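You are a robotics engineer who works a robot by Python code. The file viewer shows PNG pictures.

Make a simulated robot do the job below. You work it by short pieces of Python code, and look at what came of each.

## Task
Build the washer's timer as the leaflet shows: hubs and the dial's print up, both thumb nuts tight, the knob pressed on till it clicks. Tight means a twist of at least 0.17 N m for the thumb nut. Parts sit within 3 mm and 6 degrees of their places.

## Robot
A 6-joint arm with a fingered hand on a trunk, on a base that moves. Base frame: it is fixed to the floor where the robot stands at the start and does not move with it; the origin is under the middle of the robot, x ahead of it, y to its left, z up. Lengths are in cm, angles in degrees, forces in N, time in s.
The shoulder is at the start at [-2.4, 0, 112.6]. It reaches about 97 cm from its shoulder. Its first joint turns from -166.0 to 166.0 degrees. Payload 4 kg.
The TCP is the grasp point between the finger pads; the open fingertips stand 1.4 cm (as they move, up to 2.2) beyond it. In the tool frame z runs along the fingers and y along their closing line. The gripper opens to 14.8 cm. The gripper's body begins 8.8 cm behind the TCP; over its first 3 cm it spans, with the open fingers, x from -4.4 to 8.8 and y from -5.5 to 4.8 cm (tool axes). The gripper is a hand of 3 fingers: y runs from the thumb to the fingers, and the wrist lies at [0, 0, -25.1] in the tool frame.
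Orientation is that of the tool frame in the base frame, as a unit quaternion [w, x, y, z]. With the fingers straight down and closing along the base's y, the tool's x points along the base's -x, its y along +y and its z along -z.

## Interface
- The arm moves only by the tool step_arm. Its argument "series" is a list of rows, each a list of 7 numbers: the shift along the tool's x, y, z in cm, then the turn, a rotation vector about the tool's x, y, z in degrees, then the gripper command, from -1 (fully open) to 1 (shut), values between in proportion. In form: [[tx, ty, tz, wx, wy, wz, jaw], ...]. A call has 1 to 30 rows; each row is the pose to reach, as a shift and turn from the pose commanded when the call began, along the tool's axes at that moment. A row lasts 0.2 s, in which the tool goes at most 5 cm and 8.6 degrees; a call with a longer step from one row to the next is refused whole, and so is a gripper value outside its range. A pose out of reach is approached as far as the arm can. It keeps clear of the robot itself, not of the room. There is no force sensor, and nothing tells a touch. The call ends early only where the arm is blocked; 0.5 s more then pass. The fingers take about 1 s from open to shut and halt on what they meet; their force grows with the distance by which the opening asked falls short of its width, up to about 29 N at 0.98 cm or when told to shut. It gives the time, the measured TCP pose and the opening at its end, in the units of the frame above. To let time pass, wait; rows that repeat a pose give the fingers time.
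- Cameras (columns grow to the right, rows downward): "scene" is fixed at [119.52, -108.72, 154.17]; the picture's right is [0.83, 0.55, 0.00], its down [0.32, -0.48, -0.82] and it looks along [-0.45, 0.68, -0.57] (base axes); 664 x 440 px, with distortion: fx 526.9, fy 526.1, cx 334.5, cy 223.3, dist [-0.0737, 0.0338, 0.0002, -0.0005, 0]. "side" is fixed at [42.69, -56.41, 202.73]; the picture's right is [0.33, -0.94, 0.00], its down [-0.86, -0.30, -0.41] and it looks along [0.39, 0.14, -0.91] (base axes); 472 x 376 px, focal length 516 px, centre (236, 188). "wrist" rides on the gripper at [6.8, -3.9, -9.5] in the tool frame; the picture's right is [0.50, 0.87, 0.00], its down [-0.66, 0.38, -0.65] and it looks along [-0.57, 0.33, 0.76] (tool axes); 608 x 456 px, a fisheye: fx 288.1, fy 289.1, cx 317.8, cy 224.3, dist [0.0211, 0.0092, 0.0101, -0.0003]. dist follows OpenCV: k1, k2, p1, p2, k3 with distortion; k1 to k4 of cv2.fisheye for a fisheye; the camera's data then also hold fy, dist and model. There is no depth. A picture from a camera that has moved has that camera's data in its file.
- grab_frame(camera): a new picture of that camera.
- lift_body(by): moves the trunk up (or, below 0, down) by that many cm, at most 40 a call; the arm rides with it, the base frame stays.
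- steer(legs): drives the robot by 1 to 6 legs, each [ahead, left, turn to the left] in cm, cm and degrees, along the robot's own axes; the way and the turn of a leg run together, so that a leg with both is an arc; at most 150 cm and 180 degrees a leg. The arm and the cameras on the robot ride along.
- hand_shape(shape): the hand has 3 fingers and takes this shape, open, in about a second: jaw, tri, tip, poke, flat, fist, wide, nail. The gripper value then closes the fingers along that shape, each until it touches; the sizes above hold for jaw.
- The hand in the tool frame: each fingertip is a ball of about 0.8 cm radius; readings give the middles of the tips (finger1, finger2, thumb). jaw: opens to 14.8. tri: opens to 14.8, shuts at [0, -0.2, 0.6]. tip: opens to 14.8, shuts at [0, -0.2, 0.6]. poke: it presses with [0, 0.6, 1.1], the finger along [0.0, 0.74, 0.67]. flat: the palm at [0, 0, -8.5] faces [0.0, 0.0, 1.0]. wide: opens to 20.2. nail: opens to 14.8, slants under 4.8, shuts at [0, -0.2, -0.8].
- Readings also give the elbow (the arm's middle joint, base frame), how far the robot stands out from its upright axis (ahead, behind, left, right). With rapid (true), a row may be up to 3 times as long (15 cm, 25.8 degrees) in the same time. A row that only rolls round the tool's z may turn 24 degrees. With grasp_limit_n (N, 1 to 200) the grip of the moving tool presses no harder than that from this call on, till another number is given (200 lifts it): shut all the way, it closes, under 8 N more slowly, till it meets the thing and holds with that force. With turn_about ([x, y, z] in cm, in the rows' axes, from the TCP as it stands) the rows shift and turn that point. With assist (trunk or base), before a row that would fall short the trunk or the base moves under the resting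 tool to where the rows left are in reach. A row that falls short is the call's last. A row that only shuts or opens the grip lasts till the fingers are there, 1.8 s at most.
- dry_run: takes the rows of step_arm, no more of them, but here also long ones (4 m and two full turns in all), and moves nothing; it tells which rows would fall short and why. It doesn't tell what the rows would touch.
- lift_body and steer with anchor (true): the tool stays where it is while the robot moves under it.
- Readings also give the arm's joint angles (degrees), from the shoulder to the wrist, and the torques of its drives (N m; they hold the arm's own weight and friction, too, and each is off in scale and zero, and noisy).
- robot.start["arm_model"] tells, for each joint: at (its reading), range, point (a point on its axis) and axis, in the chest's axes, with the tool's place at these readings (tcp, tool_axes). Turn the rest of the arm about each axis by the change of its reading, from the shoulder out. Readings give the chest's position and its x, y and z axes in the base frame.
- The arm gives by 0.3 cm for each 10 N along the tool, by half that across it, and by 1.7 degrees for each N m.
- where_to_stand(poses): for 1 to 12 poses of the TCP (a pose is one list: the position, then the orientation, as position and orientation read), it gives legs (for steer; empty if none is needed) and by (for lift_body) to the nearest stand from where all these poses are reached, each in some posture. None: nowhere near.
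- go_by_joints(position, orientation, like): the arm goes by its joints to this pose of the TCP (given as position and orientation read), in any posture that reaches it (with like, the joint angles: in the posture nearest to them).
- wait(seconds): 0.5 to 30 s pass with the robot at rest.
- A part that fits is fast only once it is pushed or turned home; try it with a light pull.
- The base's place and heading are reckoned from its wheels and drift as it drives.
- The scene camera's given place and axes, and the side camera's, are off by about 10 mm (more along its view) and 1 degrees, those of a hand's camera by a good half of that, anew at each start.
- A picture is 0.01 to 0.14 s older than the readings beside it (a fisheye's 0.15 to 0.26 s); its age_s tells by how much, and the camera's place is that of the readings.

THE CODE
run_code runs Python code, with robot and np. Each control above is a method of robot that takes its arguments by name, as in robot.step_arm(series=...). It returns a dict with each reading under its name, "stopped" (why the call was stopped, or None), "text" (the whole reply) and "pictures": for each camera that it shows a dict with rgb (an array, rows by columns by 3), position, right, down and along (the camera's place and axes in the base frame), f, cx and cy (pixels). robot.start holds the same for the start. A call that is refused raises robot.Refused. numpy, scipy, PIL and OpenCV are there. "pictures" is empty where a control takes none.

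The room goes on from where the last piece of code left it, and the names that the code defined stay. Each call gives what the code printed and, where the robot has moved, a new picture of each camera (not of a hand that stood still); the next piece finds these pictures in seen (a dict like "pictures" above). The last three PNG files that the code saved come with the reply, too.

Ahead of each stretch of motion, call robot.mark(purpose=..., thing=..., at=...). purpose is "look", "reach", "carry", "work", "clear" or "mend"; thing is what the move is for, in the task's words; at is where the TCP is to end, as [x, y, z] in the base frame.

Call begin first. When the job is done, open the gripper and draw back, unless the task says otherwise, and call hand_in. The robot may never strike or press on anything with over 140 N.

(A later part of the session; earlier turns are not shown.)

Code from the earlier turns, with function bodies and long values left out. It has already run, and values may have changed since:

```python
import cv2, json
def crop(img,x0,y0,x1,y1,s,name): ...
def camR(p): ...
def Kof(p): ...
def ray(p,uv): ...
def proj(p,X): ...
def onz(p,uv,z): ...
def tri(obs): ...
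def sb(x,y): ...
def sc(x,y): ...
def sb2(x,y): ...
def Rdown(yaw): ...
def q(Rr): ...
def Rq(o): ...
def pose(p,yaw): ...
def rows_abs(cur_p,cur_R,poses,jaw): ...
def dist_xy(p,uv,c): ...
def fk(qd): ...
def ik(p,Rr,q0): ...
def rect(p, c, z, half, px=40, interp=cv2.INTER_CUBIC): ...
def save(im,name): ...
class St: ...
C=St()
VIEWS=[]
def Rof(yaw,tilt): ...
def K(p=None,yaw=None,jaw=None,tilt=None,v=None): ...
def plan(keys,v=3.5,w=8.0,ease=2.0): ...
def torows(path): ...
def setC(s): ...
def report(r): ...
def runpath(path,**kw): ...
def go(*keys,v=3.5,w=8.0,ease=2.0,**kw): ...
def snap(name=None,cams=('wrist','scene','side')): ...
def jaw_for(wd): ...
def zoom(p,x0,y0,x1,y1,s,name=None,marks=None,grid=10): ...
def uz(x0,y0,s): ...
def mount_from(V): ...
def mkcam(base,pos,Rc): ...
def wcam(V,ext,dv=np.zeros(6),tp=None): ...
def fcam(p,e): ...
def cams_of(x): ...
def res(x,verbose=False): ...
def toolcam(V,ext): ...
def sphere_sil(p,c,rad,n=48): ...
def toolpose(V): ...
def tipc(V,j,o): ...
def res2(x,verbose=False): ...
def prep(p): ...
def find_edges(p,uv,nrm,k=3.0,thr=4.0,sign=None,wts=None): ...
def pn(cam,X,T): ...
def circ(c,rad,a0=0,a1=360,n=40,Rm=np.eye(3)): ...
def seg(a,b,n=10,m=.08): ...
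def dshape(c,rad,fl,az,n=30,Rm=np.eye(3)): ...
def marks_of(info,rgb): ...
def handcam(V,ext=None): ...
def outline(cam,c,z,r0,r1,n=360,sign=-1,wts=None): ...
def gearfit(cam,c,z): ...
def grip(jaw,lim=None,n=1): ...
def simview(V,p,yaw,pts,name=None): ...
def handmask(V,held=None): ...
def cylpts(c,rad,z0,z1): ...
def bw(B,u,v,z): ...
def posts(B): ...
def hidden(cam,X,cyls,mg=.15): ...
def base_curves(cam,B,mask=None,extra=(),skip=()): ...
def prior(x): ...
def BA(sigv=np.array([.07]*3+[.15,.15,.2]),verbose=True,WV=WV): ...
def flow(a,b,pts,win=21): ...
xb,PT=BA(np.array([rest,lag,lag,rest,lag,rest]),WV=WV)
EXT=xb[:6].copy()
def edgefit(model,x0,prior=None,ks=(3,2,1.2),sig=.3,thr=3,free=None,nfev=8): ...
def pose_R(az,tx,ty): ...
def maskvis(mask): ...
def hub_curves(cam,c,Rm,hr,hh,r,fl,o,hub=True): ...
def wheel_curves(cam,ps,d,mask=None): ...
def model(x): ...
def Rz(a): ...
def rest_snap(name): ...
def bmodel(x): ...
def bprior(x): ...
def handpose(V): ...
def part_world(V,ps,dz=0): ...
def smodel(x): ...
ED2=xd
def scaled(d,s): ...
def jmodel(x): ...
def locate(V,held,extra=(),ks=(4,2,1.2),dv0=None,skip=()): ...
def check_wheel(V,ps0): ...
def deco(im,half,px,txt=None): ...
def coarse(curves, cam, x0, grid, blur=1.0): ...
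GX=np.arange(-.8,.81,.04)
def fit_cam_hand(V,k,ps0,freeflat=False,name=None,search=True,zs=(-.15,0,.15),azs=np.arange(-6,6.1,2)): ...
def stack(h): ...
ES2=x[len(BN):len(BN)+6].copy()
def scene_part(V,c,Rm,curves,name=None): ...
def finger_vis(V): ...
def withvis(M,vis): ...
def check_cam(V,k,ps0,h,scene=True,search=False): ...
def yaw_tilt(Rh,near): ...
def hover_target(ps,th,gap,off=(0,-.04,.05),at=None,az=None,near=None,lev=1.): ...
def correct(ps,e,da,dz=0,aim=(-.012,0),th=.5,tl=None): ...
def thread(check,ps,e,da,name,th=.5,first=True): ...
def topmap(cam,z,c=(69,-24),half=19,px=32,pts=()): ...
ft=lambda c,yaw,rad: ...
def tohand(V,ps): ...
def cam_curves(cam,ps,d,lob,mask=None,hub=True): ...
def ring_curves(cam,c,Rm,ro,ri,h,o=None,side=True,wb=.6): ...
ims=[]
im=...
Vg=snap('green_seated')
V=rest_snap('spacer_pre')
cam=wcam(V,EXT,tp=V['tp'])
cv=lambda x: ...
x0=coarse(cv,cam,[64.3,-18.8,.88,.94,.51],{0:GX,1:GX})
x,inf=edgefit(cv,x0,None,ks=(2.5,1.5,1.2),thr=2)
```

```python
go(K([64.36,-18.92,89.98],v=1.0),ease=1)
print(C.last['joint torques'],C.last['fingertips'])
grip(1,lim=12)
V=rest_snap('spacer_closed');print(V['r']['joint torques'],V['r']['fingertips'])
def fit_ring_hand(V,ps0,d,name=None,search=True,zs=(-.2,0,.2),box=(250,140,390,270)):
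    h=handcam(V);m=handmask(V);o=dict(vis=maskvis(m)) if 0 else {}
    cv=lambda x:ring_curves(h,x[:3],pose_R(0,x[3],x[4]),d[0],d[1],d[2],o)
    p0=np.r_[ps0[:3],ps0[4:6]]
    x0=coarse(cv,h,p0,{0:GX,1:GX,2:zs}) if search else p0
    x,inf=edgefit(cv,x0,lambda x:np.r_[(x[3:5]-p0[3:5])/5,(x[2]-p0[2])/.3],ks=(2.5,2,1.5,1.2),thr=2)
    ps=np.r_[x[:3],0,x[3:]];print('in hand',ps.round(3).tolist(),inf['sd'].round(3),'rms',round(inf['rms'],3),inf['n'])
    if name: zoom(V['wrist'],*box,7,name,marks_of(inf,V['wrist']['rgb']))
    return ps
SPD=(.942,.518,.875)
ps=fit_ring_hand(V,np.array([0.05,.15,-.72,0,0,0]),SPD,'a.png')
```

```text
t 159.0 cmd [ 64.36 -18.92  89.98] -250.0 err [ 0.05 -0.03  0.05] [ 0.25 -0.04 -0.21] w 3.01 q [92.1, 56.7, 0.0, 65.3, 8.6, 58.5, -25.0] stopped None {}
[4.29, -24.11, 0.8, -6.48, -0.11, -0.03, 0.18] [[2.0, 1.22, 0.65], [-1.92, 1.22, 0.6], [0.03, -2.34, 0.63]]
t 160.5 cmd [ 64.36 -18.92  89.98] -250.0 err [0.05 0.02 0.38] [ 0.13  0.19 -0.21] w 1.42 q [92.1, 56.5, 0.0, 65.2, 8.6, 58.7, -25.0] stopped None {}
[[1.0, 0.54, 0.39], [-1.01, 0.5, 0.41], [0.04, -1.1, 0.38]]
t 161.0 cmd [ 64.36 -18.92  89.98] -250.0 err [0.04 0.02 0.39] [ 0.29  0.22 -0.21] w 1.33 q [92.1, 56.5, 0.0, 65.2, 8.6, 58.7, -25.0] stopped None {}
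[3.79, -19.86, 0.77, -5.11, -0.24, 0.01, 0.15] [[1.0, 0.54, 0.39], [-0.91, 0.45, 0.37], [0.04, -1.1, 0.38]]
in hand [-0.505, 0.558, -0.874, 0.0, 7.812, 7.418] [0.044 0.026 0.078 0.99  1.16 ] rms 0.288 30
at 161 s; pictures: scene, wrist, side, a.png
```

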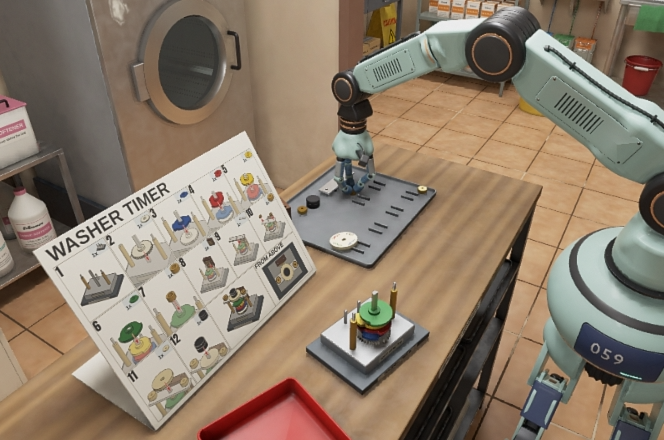

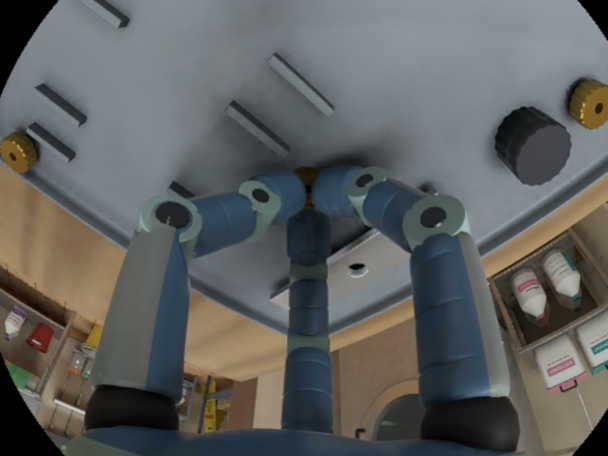

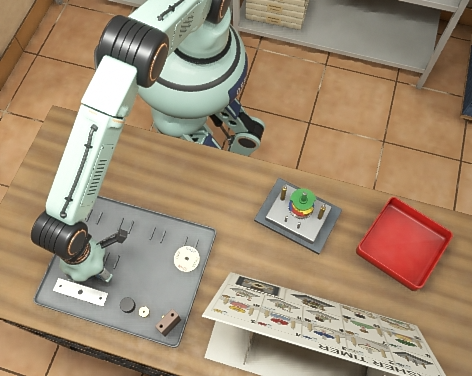

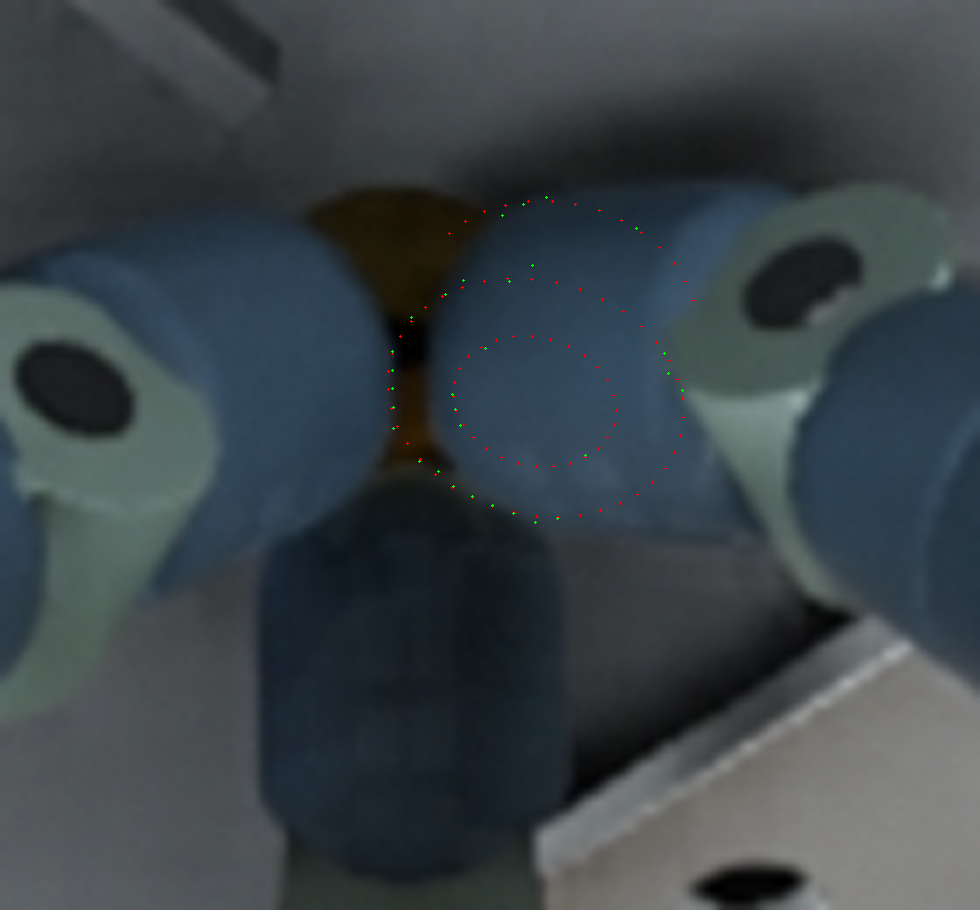

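```python
for i,Vv in enumerate(VIEWS):
    r=Vv['r']
    if r and 'fingertips' in r:
        f=np.array(r['fingertips']);print(i,Vv['name'],r['gripper_width'],np.linalg.norm(f[:,:2],axis=1).round(2),f[:,2],r['position'],np.round(Vv['p'],2),r['shape'])
u,v=proj(fcam(V['scene'],ES2),np.array([64.3,-18.8,89.5])).astype(int);zoom(V['scene'],u-30,v-30,u+30,v+20,14,'a.png')
u,v=proj(fcam(V['side'],ED2),np.array([64.3,-18.8,89.5])).astype(int);zoom(V['side'],u-30,v-30,u+30,v+20,14,'b.png')
```

```text
0 v0 14.79 [8.23 8.21 8.27] [0.58 0.52 0.55] [88.21, -33.27, 113.87] [ 88.25 -33.3  113.95] jaw
1 v1 11.97 [6.81 6.82 6.78] [0.66 0.68 0.62] [81.94, -29.79, 106.03] [ 82. -30. 106.] jaw
2 v2 8.46 [5.09 5.06 4.97] [0.67 0.6  0.6 ] [76.5, -26.77, 98.02] [ 76.5 -27.   98. ] jaw
3 wheel_pre 7.12 [4.5  4.44 4.24] [0.61 0.56 0.63] [77.56, -27.74, 90.09] [ 77.6  -27.83  90.05] jaw
4 wheel_closed 5.18 [3.24 3.37 3.24] [0.51 0.49 0.55] [77.74, -27.79, 90.12] [ 77.6  -27.83  90.05] jaw
5 base1 5.18 [3.24 3.37 3.24] [0.51 0.49 0.55] [86.87, -45.23, 104.18] [ 87. -45. 104.] jaw
6 base2 5.18 [3.24 3.37 3.24] [0.51 0.49 0.55] [90.92, -54.32, 103.52] [ 91.  -54.3 103.3] jaw
7 base2_rest 5.18 [3.24 3.37 3.24] [0.51 0.49 0.55] [90.91, -54.3, 103.53] [ 91.  -54.3 103.3] jaw
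8 wheel_hover 5.23 [3.24 3.37 3.24] [0.51 0.49 0.55] [94.9, -56.83, 101.17] [ 94.87 -56.77 101.05] jaw
9 wheel_try 5.23 [3.24 3.37 3.24] [0.51 0.49 0.55] [94.91, -56.73, 100.7] [ 94.83 -56.63 100.65] jaw
10 wheel_on 5.23 [3.24 3.46 3.24] [0.51 0.51 0.55] [94.9, -56.53, 99.41] [ 94.8  -56.62  99.35] jaw
11 wheel_down 5.27 [3.24 3.35 3.24] [0.51 0.48 0.55] [94.81, -56.8, 93.02] [ 94.82 -56.68  92.8 ] jaw
12 wheel_released 6.93 [4.04 4.02 4.55] [0.58 0.55 0.59] [94.79, -56.77, 93.05] [ 94.82 -56.62  92.58] jaw
13 wheel_seated 6.56 [4.04 4.12 4.08] [0.58 0.57 0.64] [94.68, -56.52, 102.03] [ 94.82 -56.7  101.8 ] jaw
14 blue_pre 6.57 [4.04 4.12 4.08] [0.58 0.57 0.64] [67.67, -12.74, 90.11] [ 67.4  -12.46  89.95] jaw
15 blue_closed 4.57 [3.03 3.09 3.02] [0.52 0.54 0.5 ] [67.14, -12.31, 89.93] [ 66.98 -12.17  89.95] jaw
16 blue_hover 4.22 [2.88 3.26 2.69] [0.63 0.65 0.61] [94.82, -56.34, 101.34] [ 94.73 -56.36 101.12] jaw
17 blue_hover2 4.22 [2.88 3.26 2.69] [0.63 0.65 0.61] [94.89, -56.18, 101.03] [ 94.81 -56.18 101.02] jaw
18 blue_try 4.47 [2.88 3.21 2.65] [0.63 0.62 0.54] [94.92, -56.3, 100.62] [ 94.9  -56.11 100.6 ] jaw
19 blue_on 4.47 [2.88 3.21 2.65] [0.63 0.62 0.54] [94.87, -56.21, 99.64] [ 94.86 -56.08  99.4 ] jaw
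20 blue_down 4.43 [2.88 3.21 2.65] [0.63 0.62 0.54] [94.86, -56.13, 93.73] [ 94.88 -56.08  93.75] jaw
21 blue_seated 5.86 [3.78 3.82 3.76] [0.73 0.59 0.63] [95.05, -56.27, 101.93] [ 94.88 -56.2  101.9 ] jaw
22 red_pre 5.86 [3.78 3.82 3.76] [0.73 0.59 0.63] [66.45, -35.07, 92.24] [ 66.35 -35.1   92.2 ] jaw
23 red_down 5.87 [3.66 3.68 3.76] [0.54 0.52 0.63] [66.63, -34.99, 89.87] [ 66.41 -35.13  89.8 ] jaw
24 red_closed 4.08 [2.71 2.77 2.8 ] [0.61 0.6  0.59] [66.39, -35.05, 89.84] [ 66.41 -35.13  89.63] jaw
25 red_lift 3.9 [2.7  2.61 2.69] [0.67 0.56 0.64] [66.46, -35.01, 90.87] [ 66.41 -35.13  90.83] jaw
26 red_lift2 3.9 [2.7  2.61 2.69] [0.67 0.56 0.64] [66.46, -35.0, 90.87] [ 66.41 -35.13  90.83] jaw
27 red_hover 3.9 [2.61 2.61 2.69] [0.6  0.56 0.64] [95.14, -57.44, 102.14] [ 95.13 -57.33 102.05] jaw
28 red_hover2 3.9 [2.61 2.61 2.69] [0.6  0.56 0.64] [95.1, -57.28, 101.83] [ 95.17 -57.11 101.83] jaw
29 red_try 3.9 [2.78 2.62 2.69] [0.6  0.47 0.64] [95.15, -57.12, 101.54] [ 95.12 -57.17 101.4 ] jaw
30 red_down 3.93 [2.78 2.62 2.69] [0.6  0.47 0.64] [95.22, -57.11, 95.48] [ 95.14 -57.22  95.4 ] jaw
31 red_seated 6.1 [3.83 3.74 3.8 ] [0.56 0.59 0.57] [95.21, -57.15, 101.95] [ 95.1  -57.25 101.9 ] jaw
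32 yellow_pre 6.22 [3.87 3.89 3.91] [0.57 0.61 0.53] [75.98, -17.39, 92.68] [ 75.93 -17.39  92.72] jaw
33 yellow_down 5.96 [3.78 3.7  3.78] [0.52 0.57 0.58] [75.98, -17.77, 90.48] [ 75.93 -17.81  90.41] jaw
34 yellow_lift 3.91 [2.46 2.46 2.58] [0.41 0.54 0.47] [76.0, -17.62, 91.69] [ 75.94 -17.75  91.6 ] jaw
35 yellow_lift2 3.91 [2.46 2.46 2.58] [0.41 0.54 0.47] [76.0, -17.62, 91.69] [ 75.94 -17.75  91.6 ] jaw
36 yellow_regrip 5.83 [3.68 3.66 3.76] [0.57 0.57 0.6 ] [76.69, -19.96, 89.89] [ 76.63 -20.04  89.91] jaw
37 yellow_closed 4.67 [3.08 3.03 3.03] [0.57 0.52 0.53] [76.69, -19.97, 89.88] [ 76.63 -20.04  89.91] jaw
38 yellow_hover 4.68 [3.11 3.03 3.03] [0.51 0.52 0.53] [94.54, -57.05, 101.25] [ 94.55 -56.99 101.27] jaw
39 yellow_try 4.62 [3.11 2.89 2.87] [0.51 0.48 0.55] [94.48, -57.08, 100.74] [ 94.49 -56.98 100.6 ] jaw
40 yellow_try2 4.56 [3.11 2.98 2.94] [0.51 0.59 0.51] [94.58, -57.09, 100.01] [ 94.57 -56.98 100.  ] jaw
41 yellow_down 4.54 [3.15 3.02 2.9 ] [0.57 0.46 0.5 ] [94.63, -56.98, 96.07] [ 94.57 -56.98  95.72] jaw
42 yellow_seated 6.11 [3.92 3.74 3.79] [0.6  0.63 0.62] [94.65, -56.81, 102.04] [ 94.6 -57.  101.9] jaw
43 green_pre 6.11 [3.92 3.74 3.79] [0.6  0.63 0.62] [68.12, -26.07, 92.17] [ 68.1  -26.03  92.09] jaw
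44 green_closed 4.55 [3.41 3.25 3.02] [0.52 0.61 0.62] [68.3, -25.93, 89.92] [ 68.1  -25.97  89.59] jaw
45 green_lift 3.72 [2.08 1.96 2.23] [0.28 0.3  0.42] [68.19, -25.97, 91.13] [ 68.1  -25.97  90.89] jaw
46 green_closed2 4.27 [2.74 2.81 2.48] [0.49 0.44 0.52] [67.52, -25.44, 90.13] [ 67.54 -25.62  89.7 ] jaw
47 green_lift2 4.05 [2.67 2.76 2.59] [0.53 0.42 0.47] [67.78, -25.49, 91.27] [ 67.54 -25.62  91.3 ] jaw
48 green_mid 4.05 [2.67 2.76 2.59] [0.53 0.42 0.47] [77.82, -27.73, 92.11] [ 77.6 -27.8  92. ] jaw
49 green_hover 4.05 [2.67 2.76 2.59] [0.53 0.42 0.47] [95.1, -56.82, 102.26] [ 95.06 -56.76 102.14] jaw
50 green_hover2 4.05 [2.67 2.76 2.59] [0.53 0.42 0.47] [95.15, -56.56, 101.92] [ 95.19 -56.62 101.82] jaw
51 green_try 4.05 [2.67 2.76 2.59] [0.53 0.42 0.47] [95.13, -56.58, 101.47] [ 95.23 -56.66 101.36] jaw
52 green_down 4.06 [2.67 2.7  2.58] [0.53 0.49 0.51] [95.23, -56.84, 97.38] [ 95.23 -56.66  97.35] jaw
53 green_seated 5.8 [3.67 3.73 3.68] [0.56 0.58 0.63] [95.34, -56.43, 102.21] [ 95.23 -56.66 102.  ] jaw
54 spacer_pre 3.01 [2.34 2.27 2.34] [0.65 0.6  0.63] [64.21, -18.53, 92.02] [ 64.2  -18.75  92.  ] jaw
55 spacer_closed 1.33 [1.14 1.02 1.1 ] [0.39 0.37 0.38] [64.4, -18.9, 90.37] [ 64.36 -18.92  89.98] jaw
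at 161 s; pictures: a.png, b.png
```

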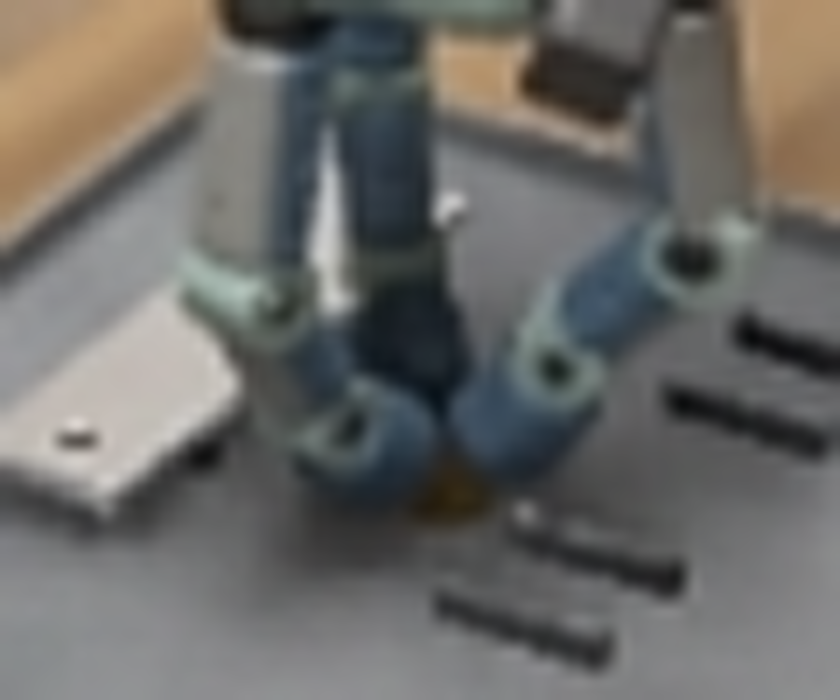

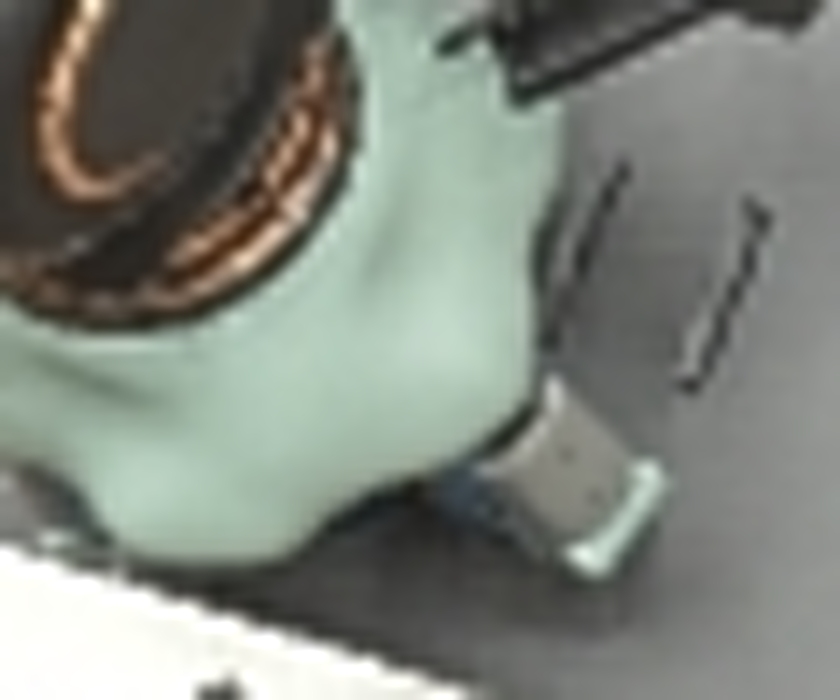

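```python
robot.mark(purpose='mend',thing='spacer',at=[64.36,-18.92,92.5])
grip(jaw_for(3.2))
go(K([64.36,-18.92,92.5],v=2),ease=1)
r=robot.hand_shape(shape='nail');C.jaw=-1.;C.last=r;report(r);print(r['fingertips'])
grip(jaw_for(3.4))
V=rest_snap('spacer_pre2');print(V['r']['fingertips'],V['r']['joint torques'])
cam=wcam(V,EXT,tp=V['tp'])
cv=lambda x:ring_curves(cam,[x[0],x[1],88.37+x[2]],np.eye(3),x[3],x[4],x[2])
x0=coarse(cv,cam,[64.3,-18.8,.88,.94,.51],{0:GX,1:GX})
x,inf=edgefit(cv,x0,None,ks=(2.5,1.5,1.2),thr=2);print(x.round(3),inf['sd'].round(3),round(inf['rms'],2),V['tp'][0])
zoom(V['wrist'],200,80,440,320,4,'a.png',marks_of(inf,V['wrist']['rgb']))
u,v=proj(fcam(V['scene'],ES2),np.array([64.3,-18.8,91])).astype(int);zoom(V['scene'],u-30,v-30,u+30,v+20,14,'b.png')
```

```text
t 162.2 cmd [ 64.36 -18.92  89.98] -250.0 err [0.14 0.01 0.15] [ 0.25 -0.04 -0.05] w 3.14 q [92.1, 56.7, 0.0, 65.3, 8.6, 58.5, -25.0] stopped None {}
[[2.07, 1.23, 0.58], [-2.14, 1.13, 0.56], [0.01, -2.49, 0.59]]
t 163.2 cmd [ 64.36 -18.92  92.5 ] -250.0 err [0.28 0.17 0.11] [ 0.16  0.03 -0.05] w 3.13 q [92.4, 54.5, 0.0, 65.3, 8.5, 60.6, -25.0] stopped None {}
t 164.1 cmd [ 64.36 -18.92  92.5 ] -250.0 err [0.29 0.18 0.07] [ 0.16  0.03 -0.05] w 13.91 q [92.4, 54.6, 0.0, 65.3, 8.4, 60.7, -25.0] stopped None {}
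[[6.93, 3.97, 0.73], [-7.04, 4.17, 0.63], [-0.02, -8.1, 0.64]]
t 166.9 cmd [ 64.36 -18.92  92.5 ] -250.0 err [0.29 0.18 0.07] [ 0.16  0.03 -0.05] w 3.43 q [92.4, 54.6, 0.0, 65.3, 8.4, 60.7, -25.0] stopped None {}
[[2.15, 1.25, -0.8], [-2.19, 1.29, -0.94], [-0.03, -2.5, -0.83]]
t 167.4 cmd [ 64.36 -18.92  92.5 ] -250.0 err [0.29 0.18 0.07] [ 0.16  0.03 -0.05] w 3.43 q [92.4, 54.6, 0.0, 65.3, 8.4, 60.7, -25.0] stopped None {}
[[2.21, 1.24, -0.76], [-2.19, 1.29, -0.94], [-0.03, -2.5, -0.83]] [4.15, -23.42, 0.78, -6.85, -0.15, 0.05, 0.17]
[ 65.232 -18.27    0.882   0.834   0.485] [0.019 0.016 0.036 0.011 0.007] 0.37 [ 64.63877691 -18.85632754  92.49891077]
at 167 s; pictures: scene, wrist, side, a.png, b.png
```

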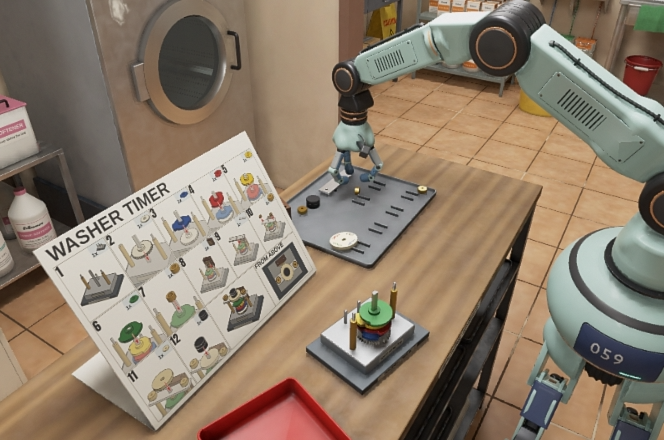

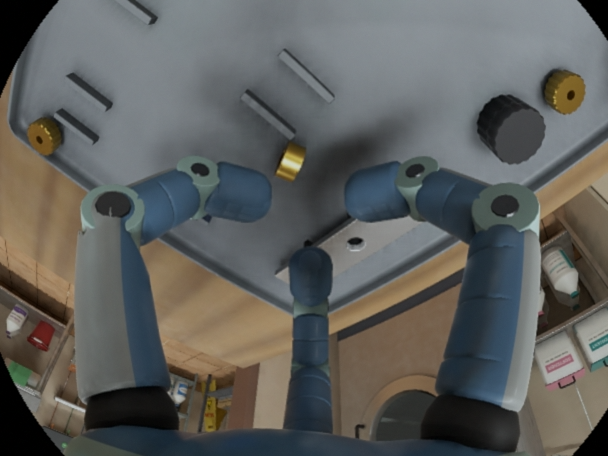

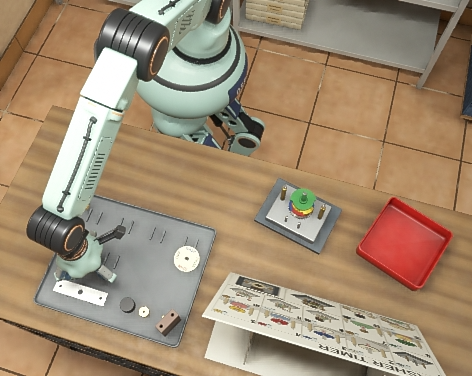

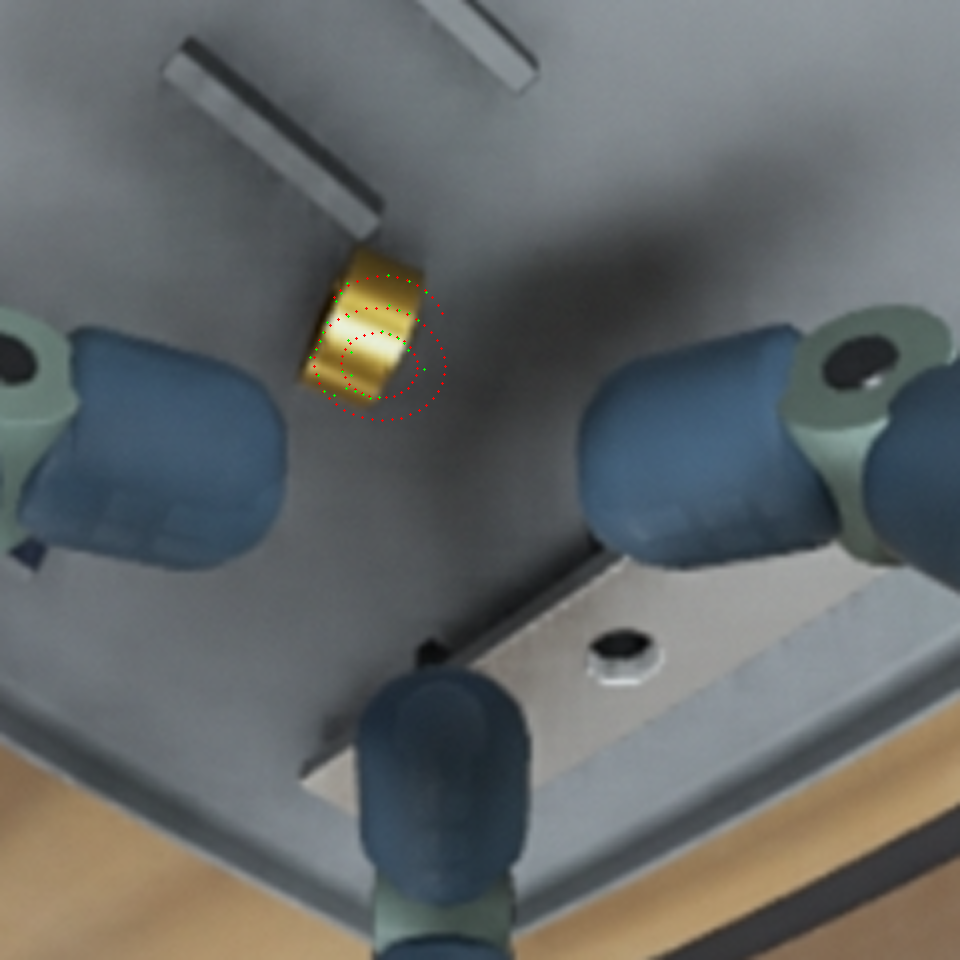

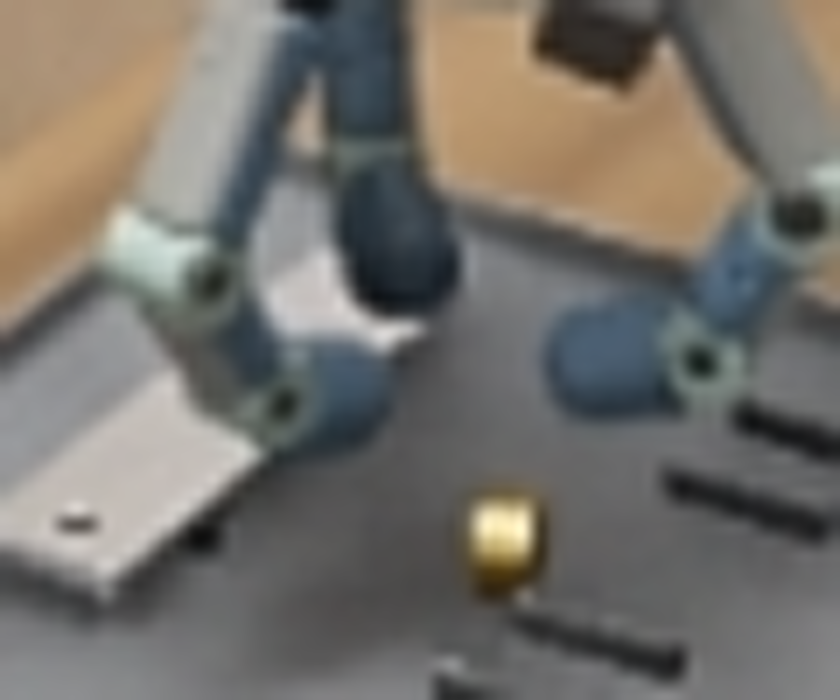

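```python
def wheel_curves(cam,x,ro=.942,h=.875):
    c=np.array([x[0],x[1],88.37+ro+x[3]]);a=np.radians(x[2]);ax=np.array([np.cos(a),np.sin(a),0]);e1=np.array([0,0,1.]);e2=np.cross(ax,e1);Rm=np.c_[e1,e2,ax]
    d=Rm.T@(cam['position']-c);ca=np.degrees(np.arctan2(d[1],d[0]));out=[]
    for s in (1,-1): out.append((cam,*circ(c+s*h/2*ax,ro,ca-75,ca+75,16,Rm),{}))
    hf=np.degrees(np.arccos(ro/np.hypot(d[0],d[1])))
    for s in (1,-1):
        e=Rm@[np.cos(np.radians(ca+s*hf)),np.sin(np.radians(ca+s*hf)),0]*ro;out.append((cam,*seg(c+e-h/2*ax,c+e+h/2*ax,6,.15),{}))
    return out
Xs,res=tri([(cam,uz(200,80,4)(363,327)),(fcam(V['scene'],ES2),uz(u-30,v-30,14)(505,543))]);print(Xs,res)
x0=coarse(lambda x:wheel_curves(cam,x),cam,[Xs[0],Xs[1],25,0],{0:GX,1:GX,2:np.arange(-40,41,5)})
xw,inf=edgefit(lambda x:wheel_curves(cam,x),x0,lambda x:x[3:]/.02,ks=(2,1.2),thr=2);print(xw,inf['sd'],inf['rms'])
zoom(V['wrist'],260,125,330,195,10,'a.png',marks_of(inf,V['wrist']['rgb']))
save(topmap(cam,89.1,c=(65,-19),half=8,px=56,pts=[(xw[0],xw[1],.94)]),'b.png')
# finger joints in hand frame
W_=uz(200,80,4);S_=uz(u-30,v-30,14);sc=fcam(V['scene'],ES2)
p0,Rt=V['tp']
for nm,a,b in [('f dist joint L',(203,170),S_(700,360)),('f mid joint L',(112,204),S_(800,217)),('f dist R',W_(862,362),S_(283,405)),('mid R',(505,205),S_(208,280))]:
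    X,res=tri([(cam,a),(sc,b)]);l=Rt.inv().apply(X-p0);print(nm,X.round(2),l.round(2),np.hypot(l[0],l[1]).round(2),res)
```

```text
[ 65.77094684 -18.57150158  89.36488748] [[0.9, 0.3], [0.2, 0.0]]
[ 6.58621628e+01 -1.85208130e+01  2.29392418e+01  4.48218991e-03] [0.00861984 0.0113575  0.39546102 0.01919087] 0.34459785453430064
f dist joint L [ 69.14 -18.09  93.87] [ 0.81 -4.49 -1.37] 4.57 [[-0.5, 0.1], [-0.1, 0.0]]
f mid joint L [ 70.74 -17.74  96.96] [ 1.02 -6.12 -4.46] 6.2 [[0.8, -0.8], [0.1, -0.1]]
f dist R [ 64.57 -23.53  93.95] [ 4.37  1.65 -1.46] 4.67 [[0.6, 0.6], [0.1, 0.1]]
mid R [ 64.28 -25.23  96.91] [ 5.85  2.5  -4.44] 6.37 [[0.8, 1.6], [0.1, 0.2]]
at 167 s; pictures: a.png, b.png
```

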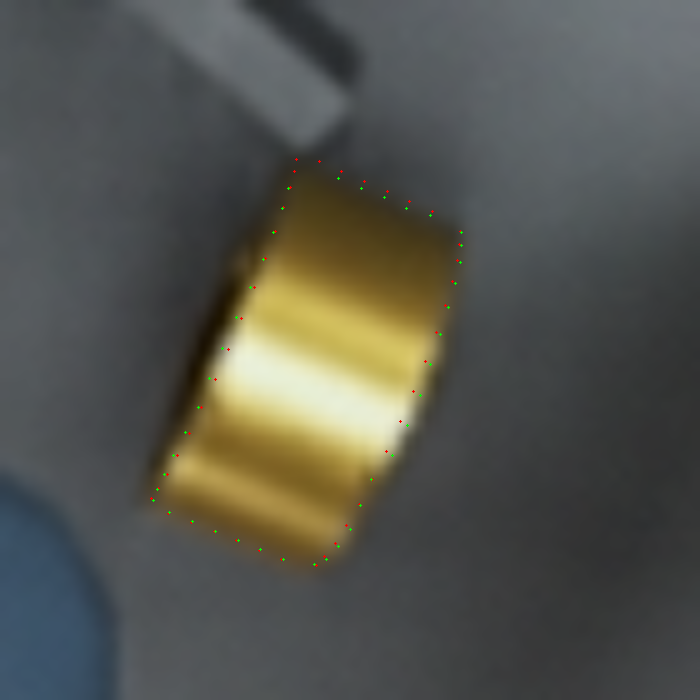

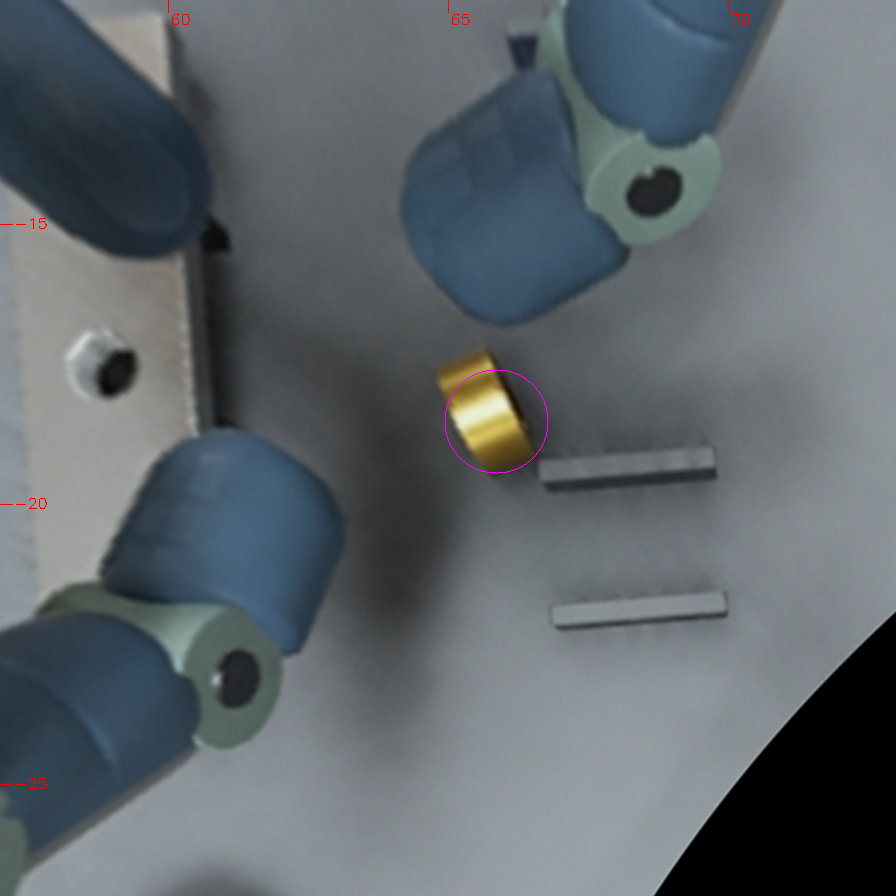

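```python
ua=lambda a:np.array([np.cos(np.radians(a)),np.sin(np.radians(a)),0])
fw=-ua(xw[2]);piv=np.array([xw[0],xw[1],88.37])+.44*fw
def tcp_for(s,h): return piv+s*fw+[0,0,h]-2.5*ua(20)-[0,0,.83]+[.16,0,0]-[.05,-.03,.05]
a_,b_=tcp_for(-2.25,1.58),tcp_for(-.3,2.3);print(a_,b_)
robot.mark(purpose='mend',thing='spacer',at=b_.round(2).tolist())
go(K(a_+[0,0,1.6],v=1.5),K(a_,v=1.0),ease=1)
V=rest_snap('spacer_tip0');print(V['r']['joint torques'],V['r']['fingertips'])
zoom(V['wrist'],200,80,440,320,4,'a.png')
```

```text
[ 65.28979409 -18.64040721  89.07      ] [ 63.49400267 -19.40042902  89.79      ]
t 168.9 cmd [ 65.29 -18.64  89.07] -250.0 err [ 0.12  0.02 -0.04] [ 0.16  0.03 -0.05] w 3.43 q [92.2, 56.0, 0.0, 68.9, 8.9, 55.7, -25.7] stopped None {}
t 169.4 cmd [ 65.29 -18.64  89.07] -250.0 err [ 0.13  0.02 -0.04] [ 0.16  0.03 -0.05] w 3.43 q [92.2, 56.0, 0.0, 68.9, 8.9, 55.7, -25.7] stopped None {}
[4.13, -23.48, 0.58, -6.42, -0.19, 0.07, 0.12] [[2.21, 1.24, -0.76], [-2.19, 1.29, -0.94], [-0.03, -2.5, -0.83]]
at 169 s; pictures: scene, wrist, side, a.png
```

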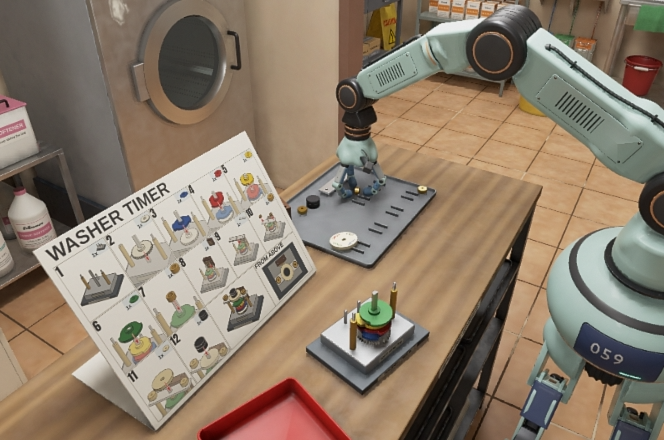

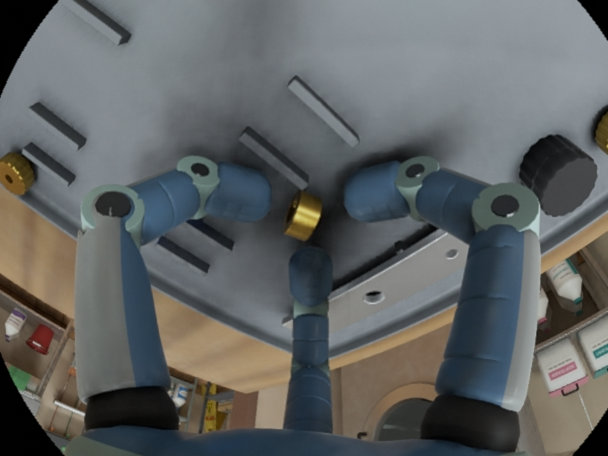

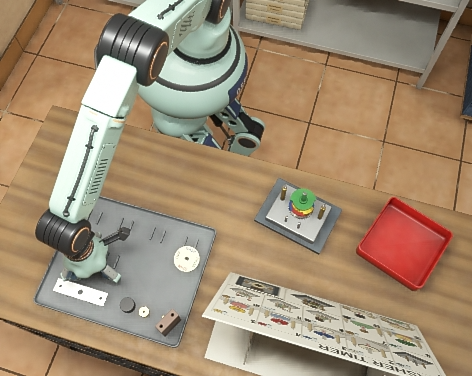

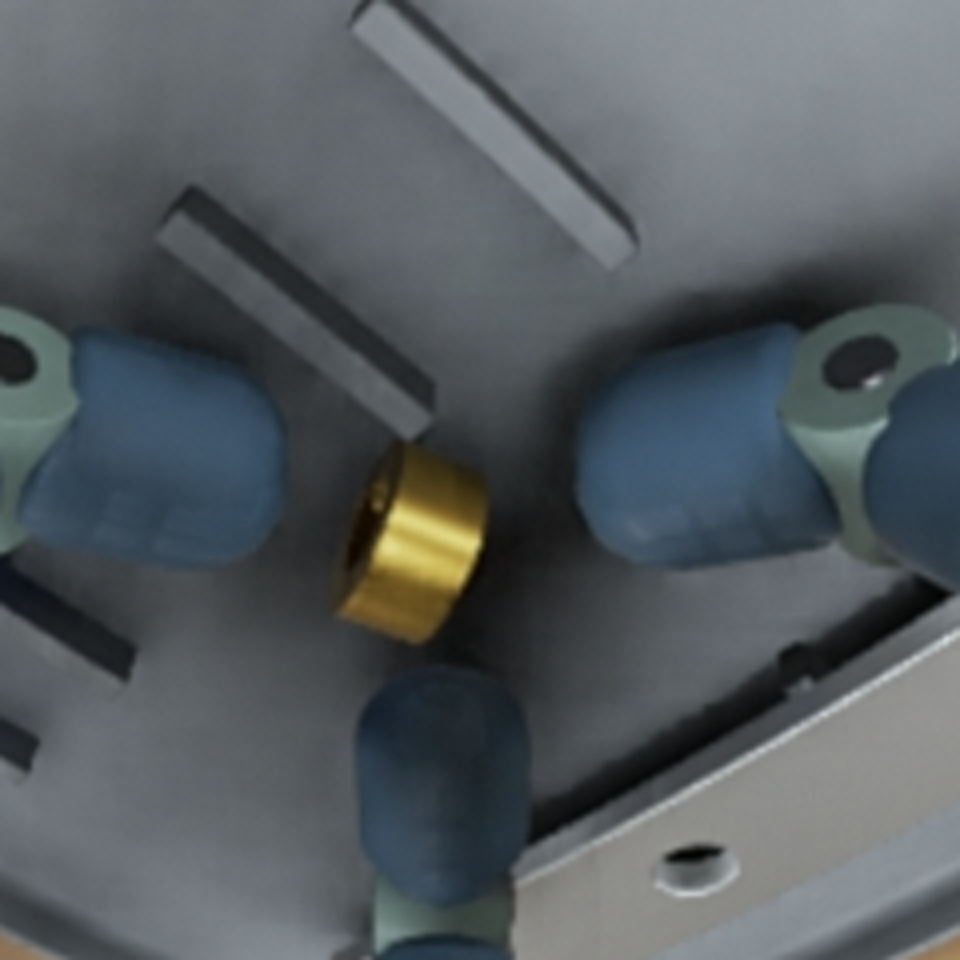

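```python
go(K(b_,v=.4),ease=1)
V=rest_snap('spacer_tip1');print(V['r']['joint torques'],V['r']['fingertips'])
cam=wcam(V,EXT,tp=V['tp'])
zoom(V['wrist'],200,80,440,320,4,'a.png')
```

```text
t 171.0 cmd [ 63.49 -19.4   89.79] -250.0 err [ 0.03 -0.03  0.21] [ 0.25 -0.04 -0.05] w 3.43 q [91.6, 58.4, 0.0, 62.1, 8.5, 60.0, -24.3] stopped None {}
t 171.5 cmd [ 63.49 -19.4   89.79] -250.0 err [0.04 0.   0.2 ] [ 0.16  0.03 -0.05] w 3.43 q [91.6, 58.3, 0.0, 62.1, 8.5, 60.0, -24.3] stopped None {}
[4.22, -24.1, 0.66, -6.7, -0.18, 0.02, 0.13] [[2.21, 1.24, -0.76], [-2.19, 1.29, -0.94], [-0.03, -2.5, -0.83]]
at 172 s; pictures: scene, wrist, side, a.png
```

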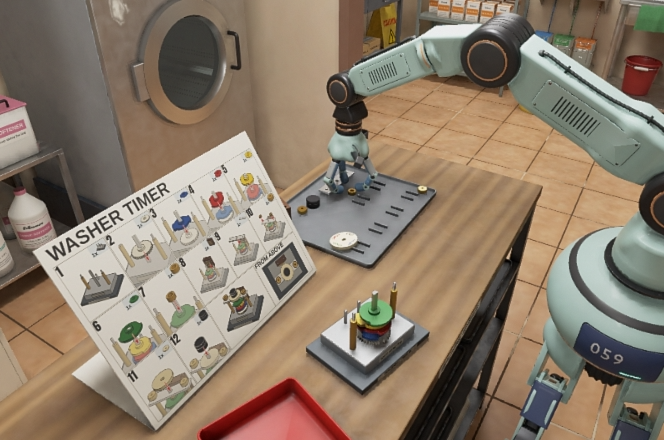

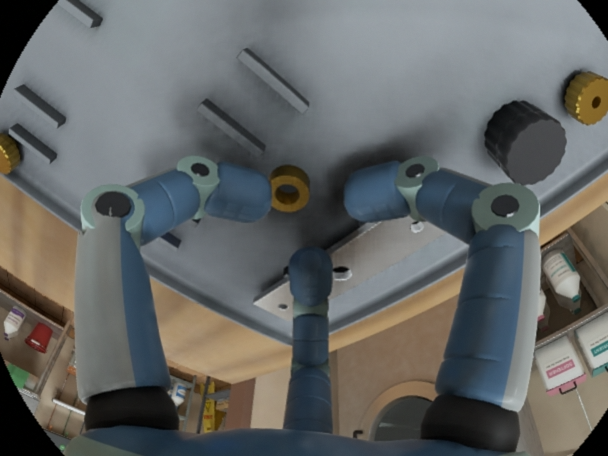

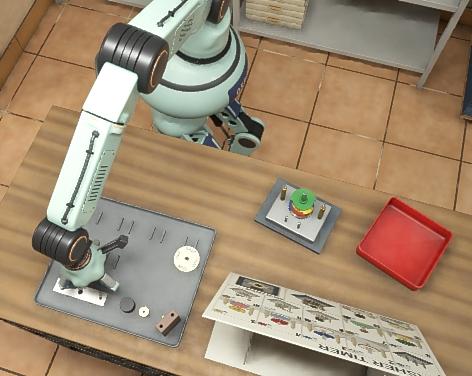

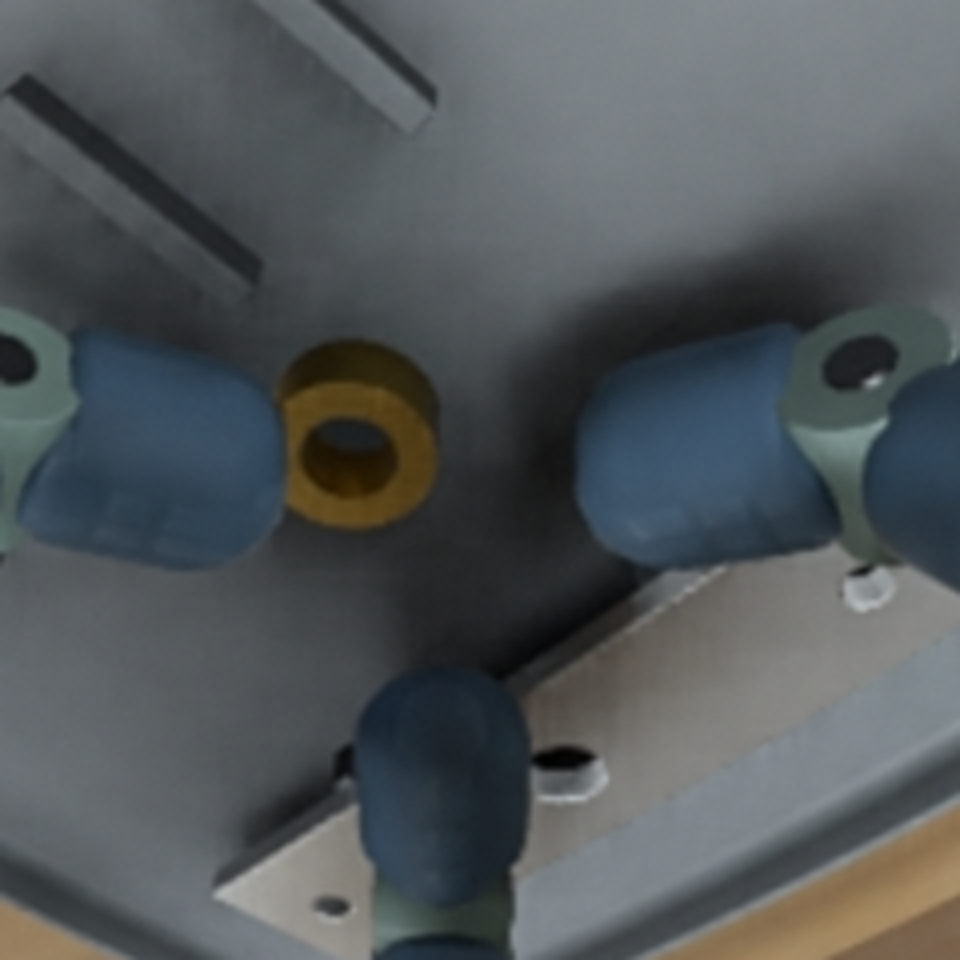

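```python
c0=onz(cam,uz(200,80,4)(352,455),89.25);print(c0)
cv=lambda x:ring_curves(cam,[x[0],x[1],88.37+x[2]],np.eye(3),x[3],x[4],x[2])
x,inf=edgefit(cv,[c0[0],c0[1],.875,.942,.518],None,ks=(2,1.5,1.2),thr=2);print(x.round(3),inf['sd'].round(3),round(inf['rms'],2),V['tp'][0])
SPX=x[:2].copy()
U=uz(200,80,4)
print('rib near corners',onz(cam,U(238,305),89.07).round(2),onz(cam,U(262,277),89.07).round(2),onz(cam,U(0,125),89.07).round(2))
print('bridge edge',onz(cam,U(215,890),89.5).round(2),onz(cam,U(725,570),89.5).round(2),'stub',onz(cam,U(340,775),89.07).round(2))
im=topmap(cam,89.1,c=(65,-19),half=8,px=56,pts=[(x[0],x[1],.94)]);save(im,'b.png')
```

```text
[ 64.48576185 -18.97398292  89.25      ]
[ 64.487 -18.92    0.885   0.953   0.529] [0.007 0.009 0.015 0.004 0.003] 0.07 [ 63.5200984  -19.35166288  89.92838694]
rib near corners [ 66.5  -19.27  89.07] [ 66.56 -19.69  89.07] [ 69.48 -18.97  89.07]
bridge edge [ 60.11 -11.68  89.5 ] [ 60.74 -21.28  89.5 ] stub [ 60.58 -14.9   89.07]
at 172 s; pictures: b.png
```

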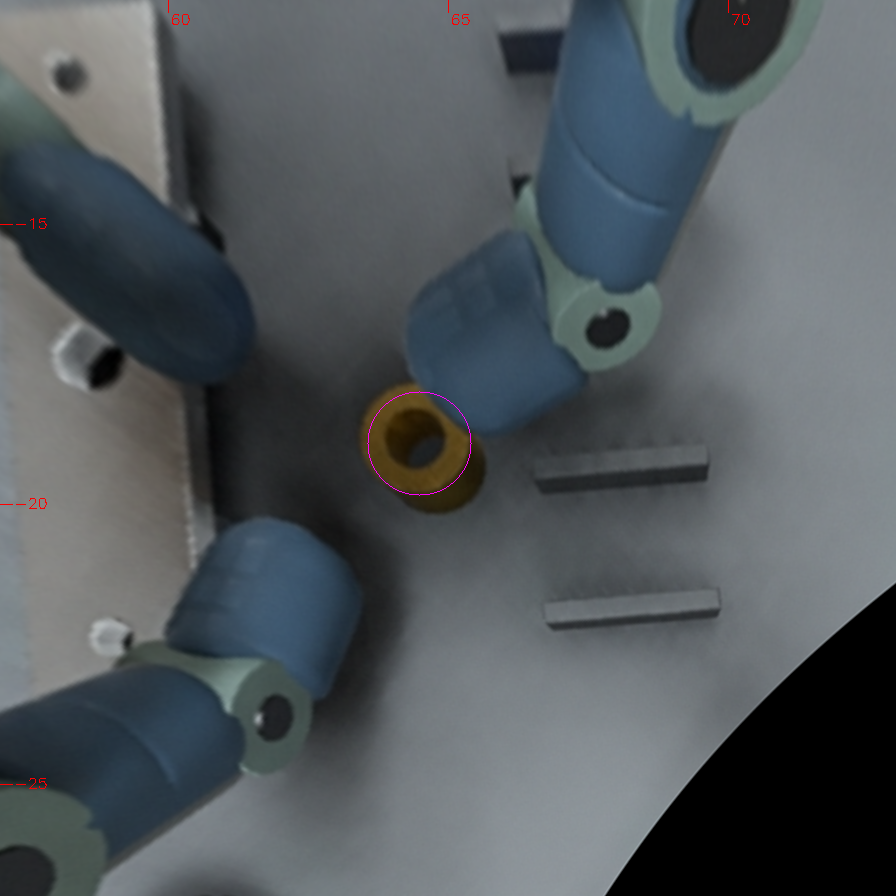

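```python
robot.mark(purpose='reach',thing='spacer',at=[64.68,-18.7,88.35])
go(K([64.68,-18.7,89.6],-255,v=.8),K([64.68,-18.7,88.35],v=.6),ease=1)
V=rest_snap('spacer_down');print(V['r']['joint torques'],V['r']['fingertips'])
ps=fit_ring_hand(V,np.array([0.05,.15,.85,0,0,0]),SPD,'a.png',box=(250,160,390,300))
```

```text
t 172.9 cmd [ 64.68 -18.7   88.35] -255.0 err [0.17 0.02 0.04] [ 0.32  0.04 -0.05] w 3.43 q [92.1, 57.5, 0.0, 66.8, 8.9, 56.2, -20.5] stopped None {}
t 173.4 cmd [ 64.68 -18.7   88.35] -255.0 err [0.17 0.01 0.05] [ 0.32  0.04 -0.05] w 3.43 q [92.1, 57.5, 0.0, 66.8, 8.9, 56.2, -20.5] stopped None {}
[3.98, -24.0, 1.02, -6.48, -0.18, 0.04, 0.12] [[2.21, 1.24, -0.76], [-2.19, 1.29, -0.94], [-0.03, -2.5, -0.83]]
in hand [-0.357, 0.309, 0.978, 0.0, -0.016, -0.355] [0.017 0.01  0.023 0.397 0.364] rms 0.097 82
at 173 s; pictures: scene, wrist, side, a.png
```

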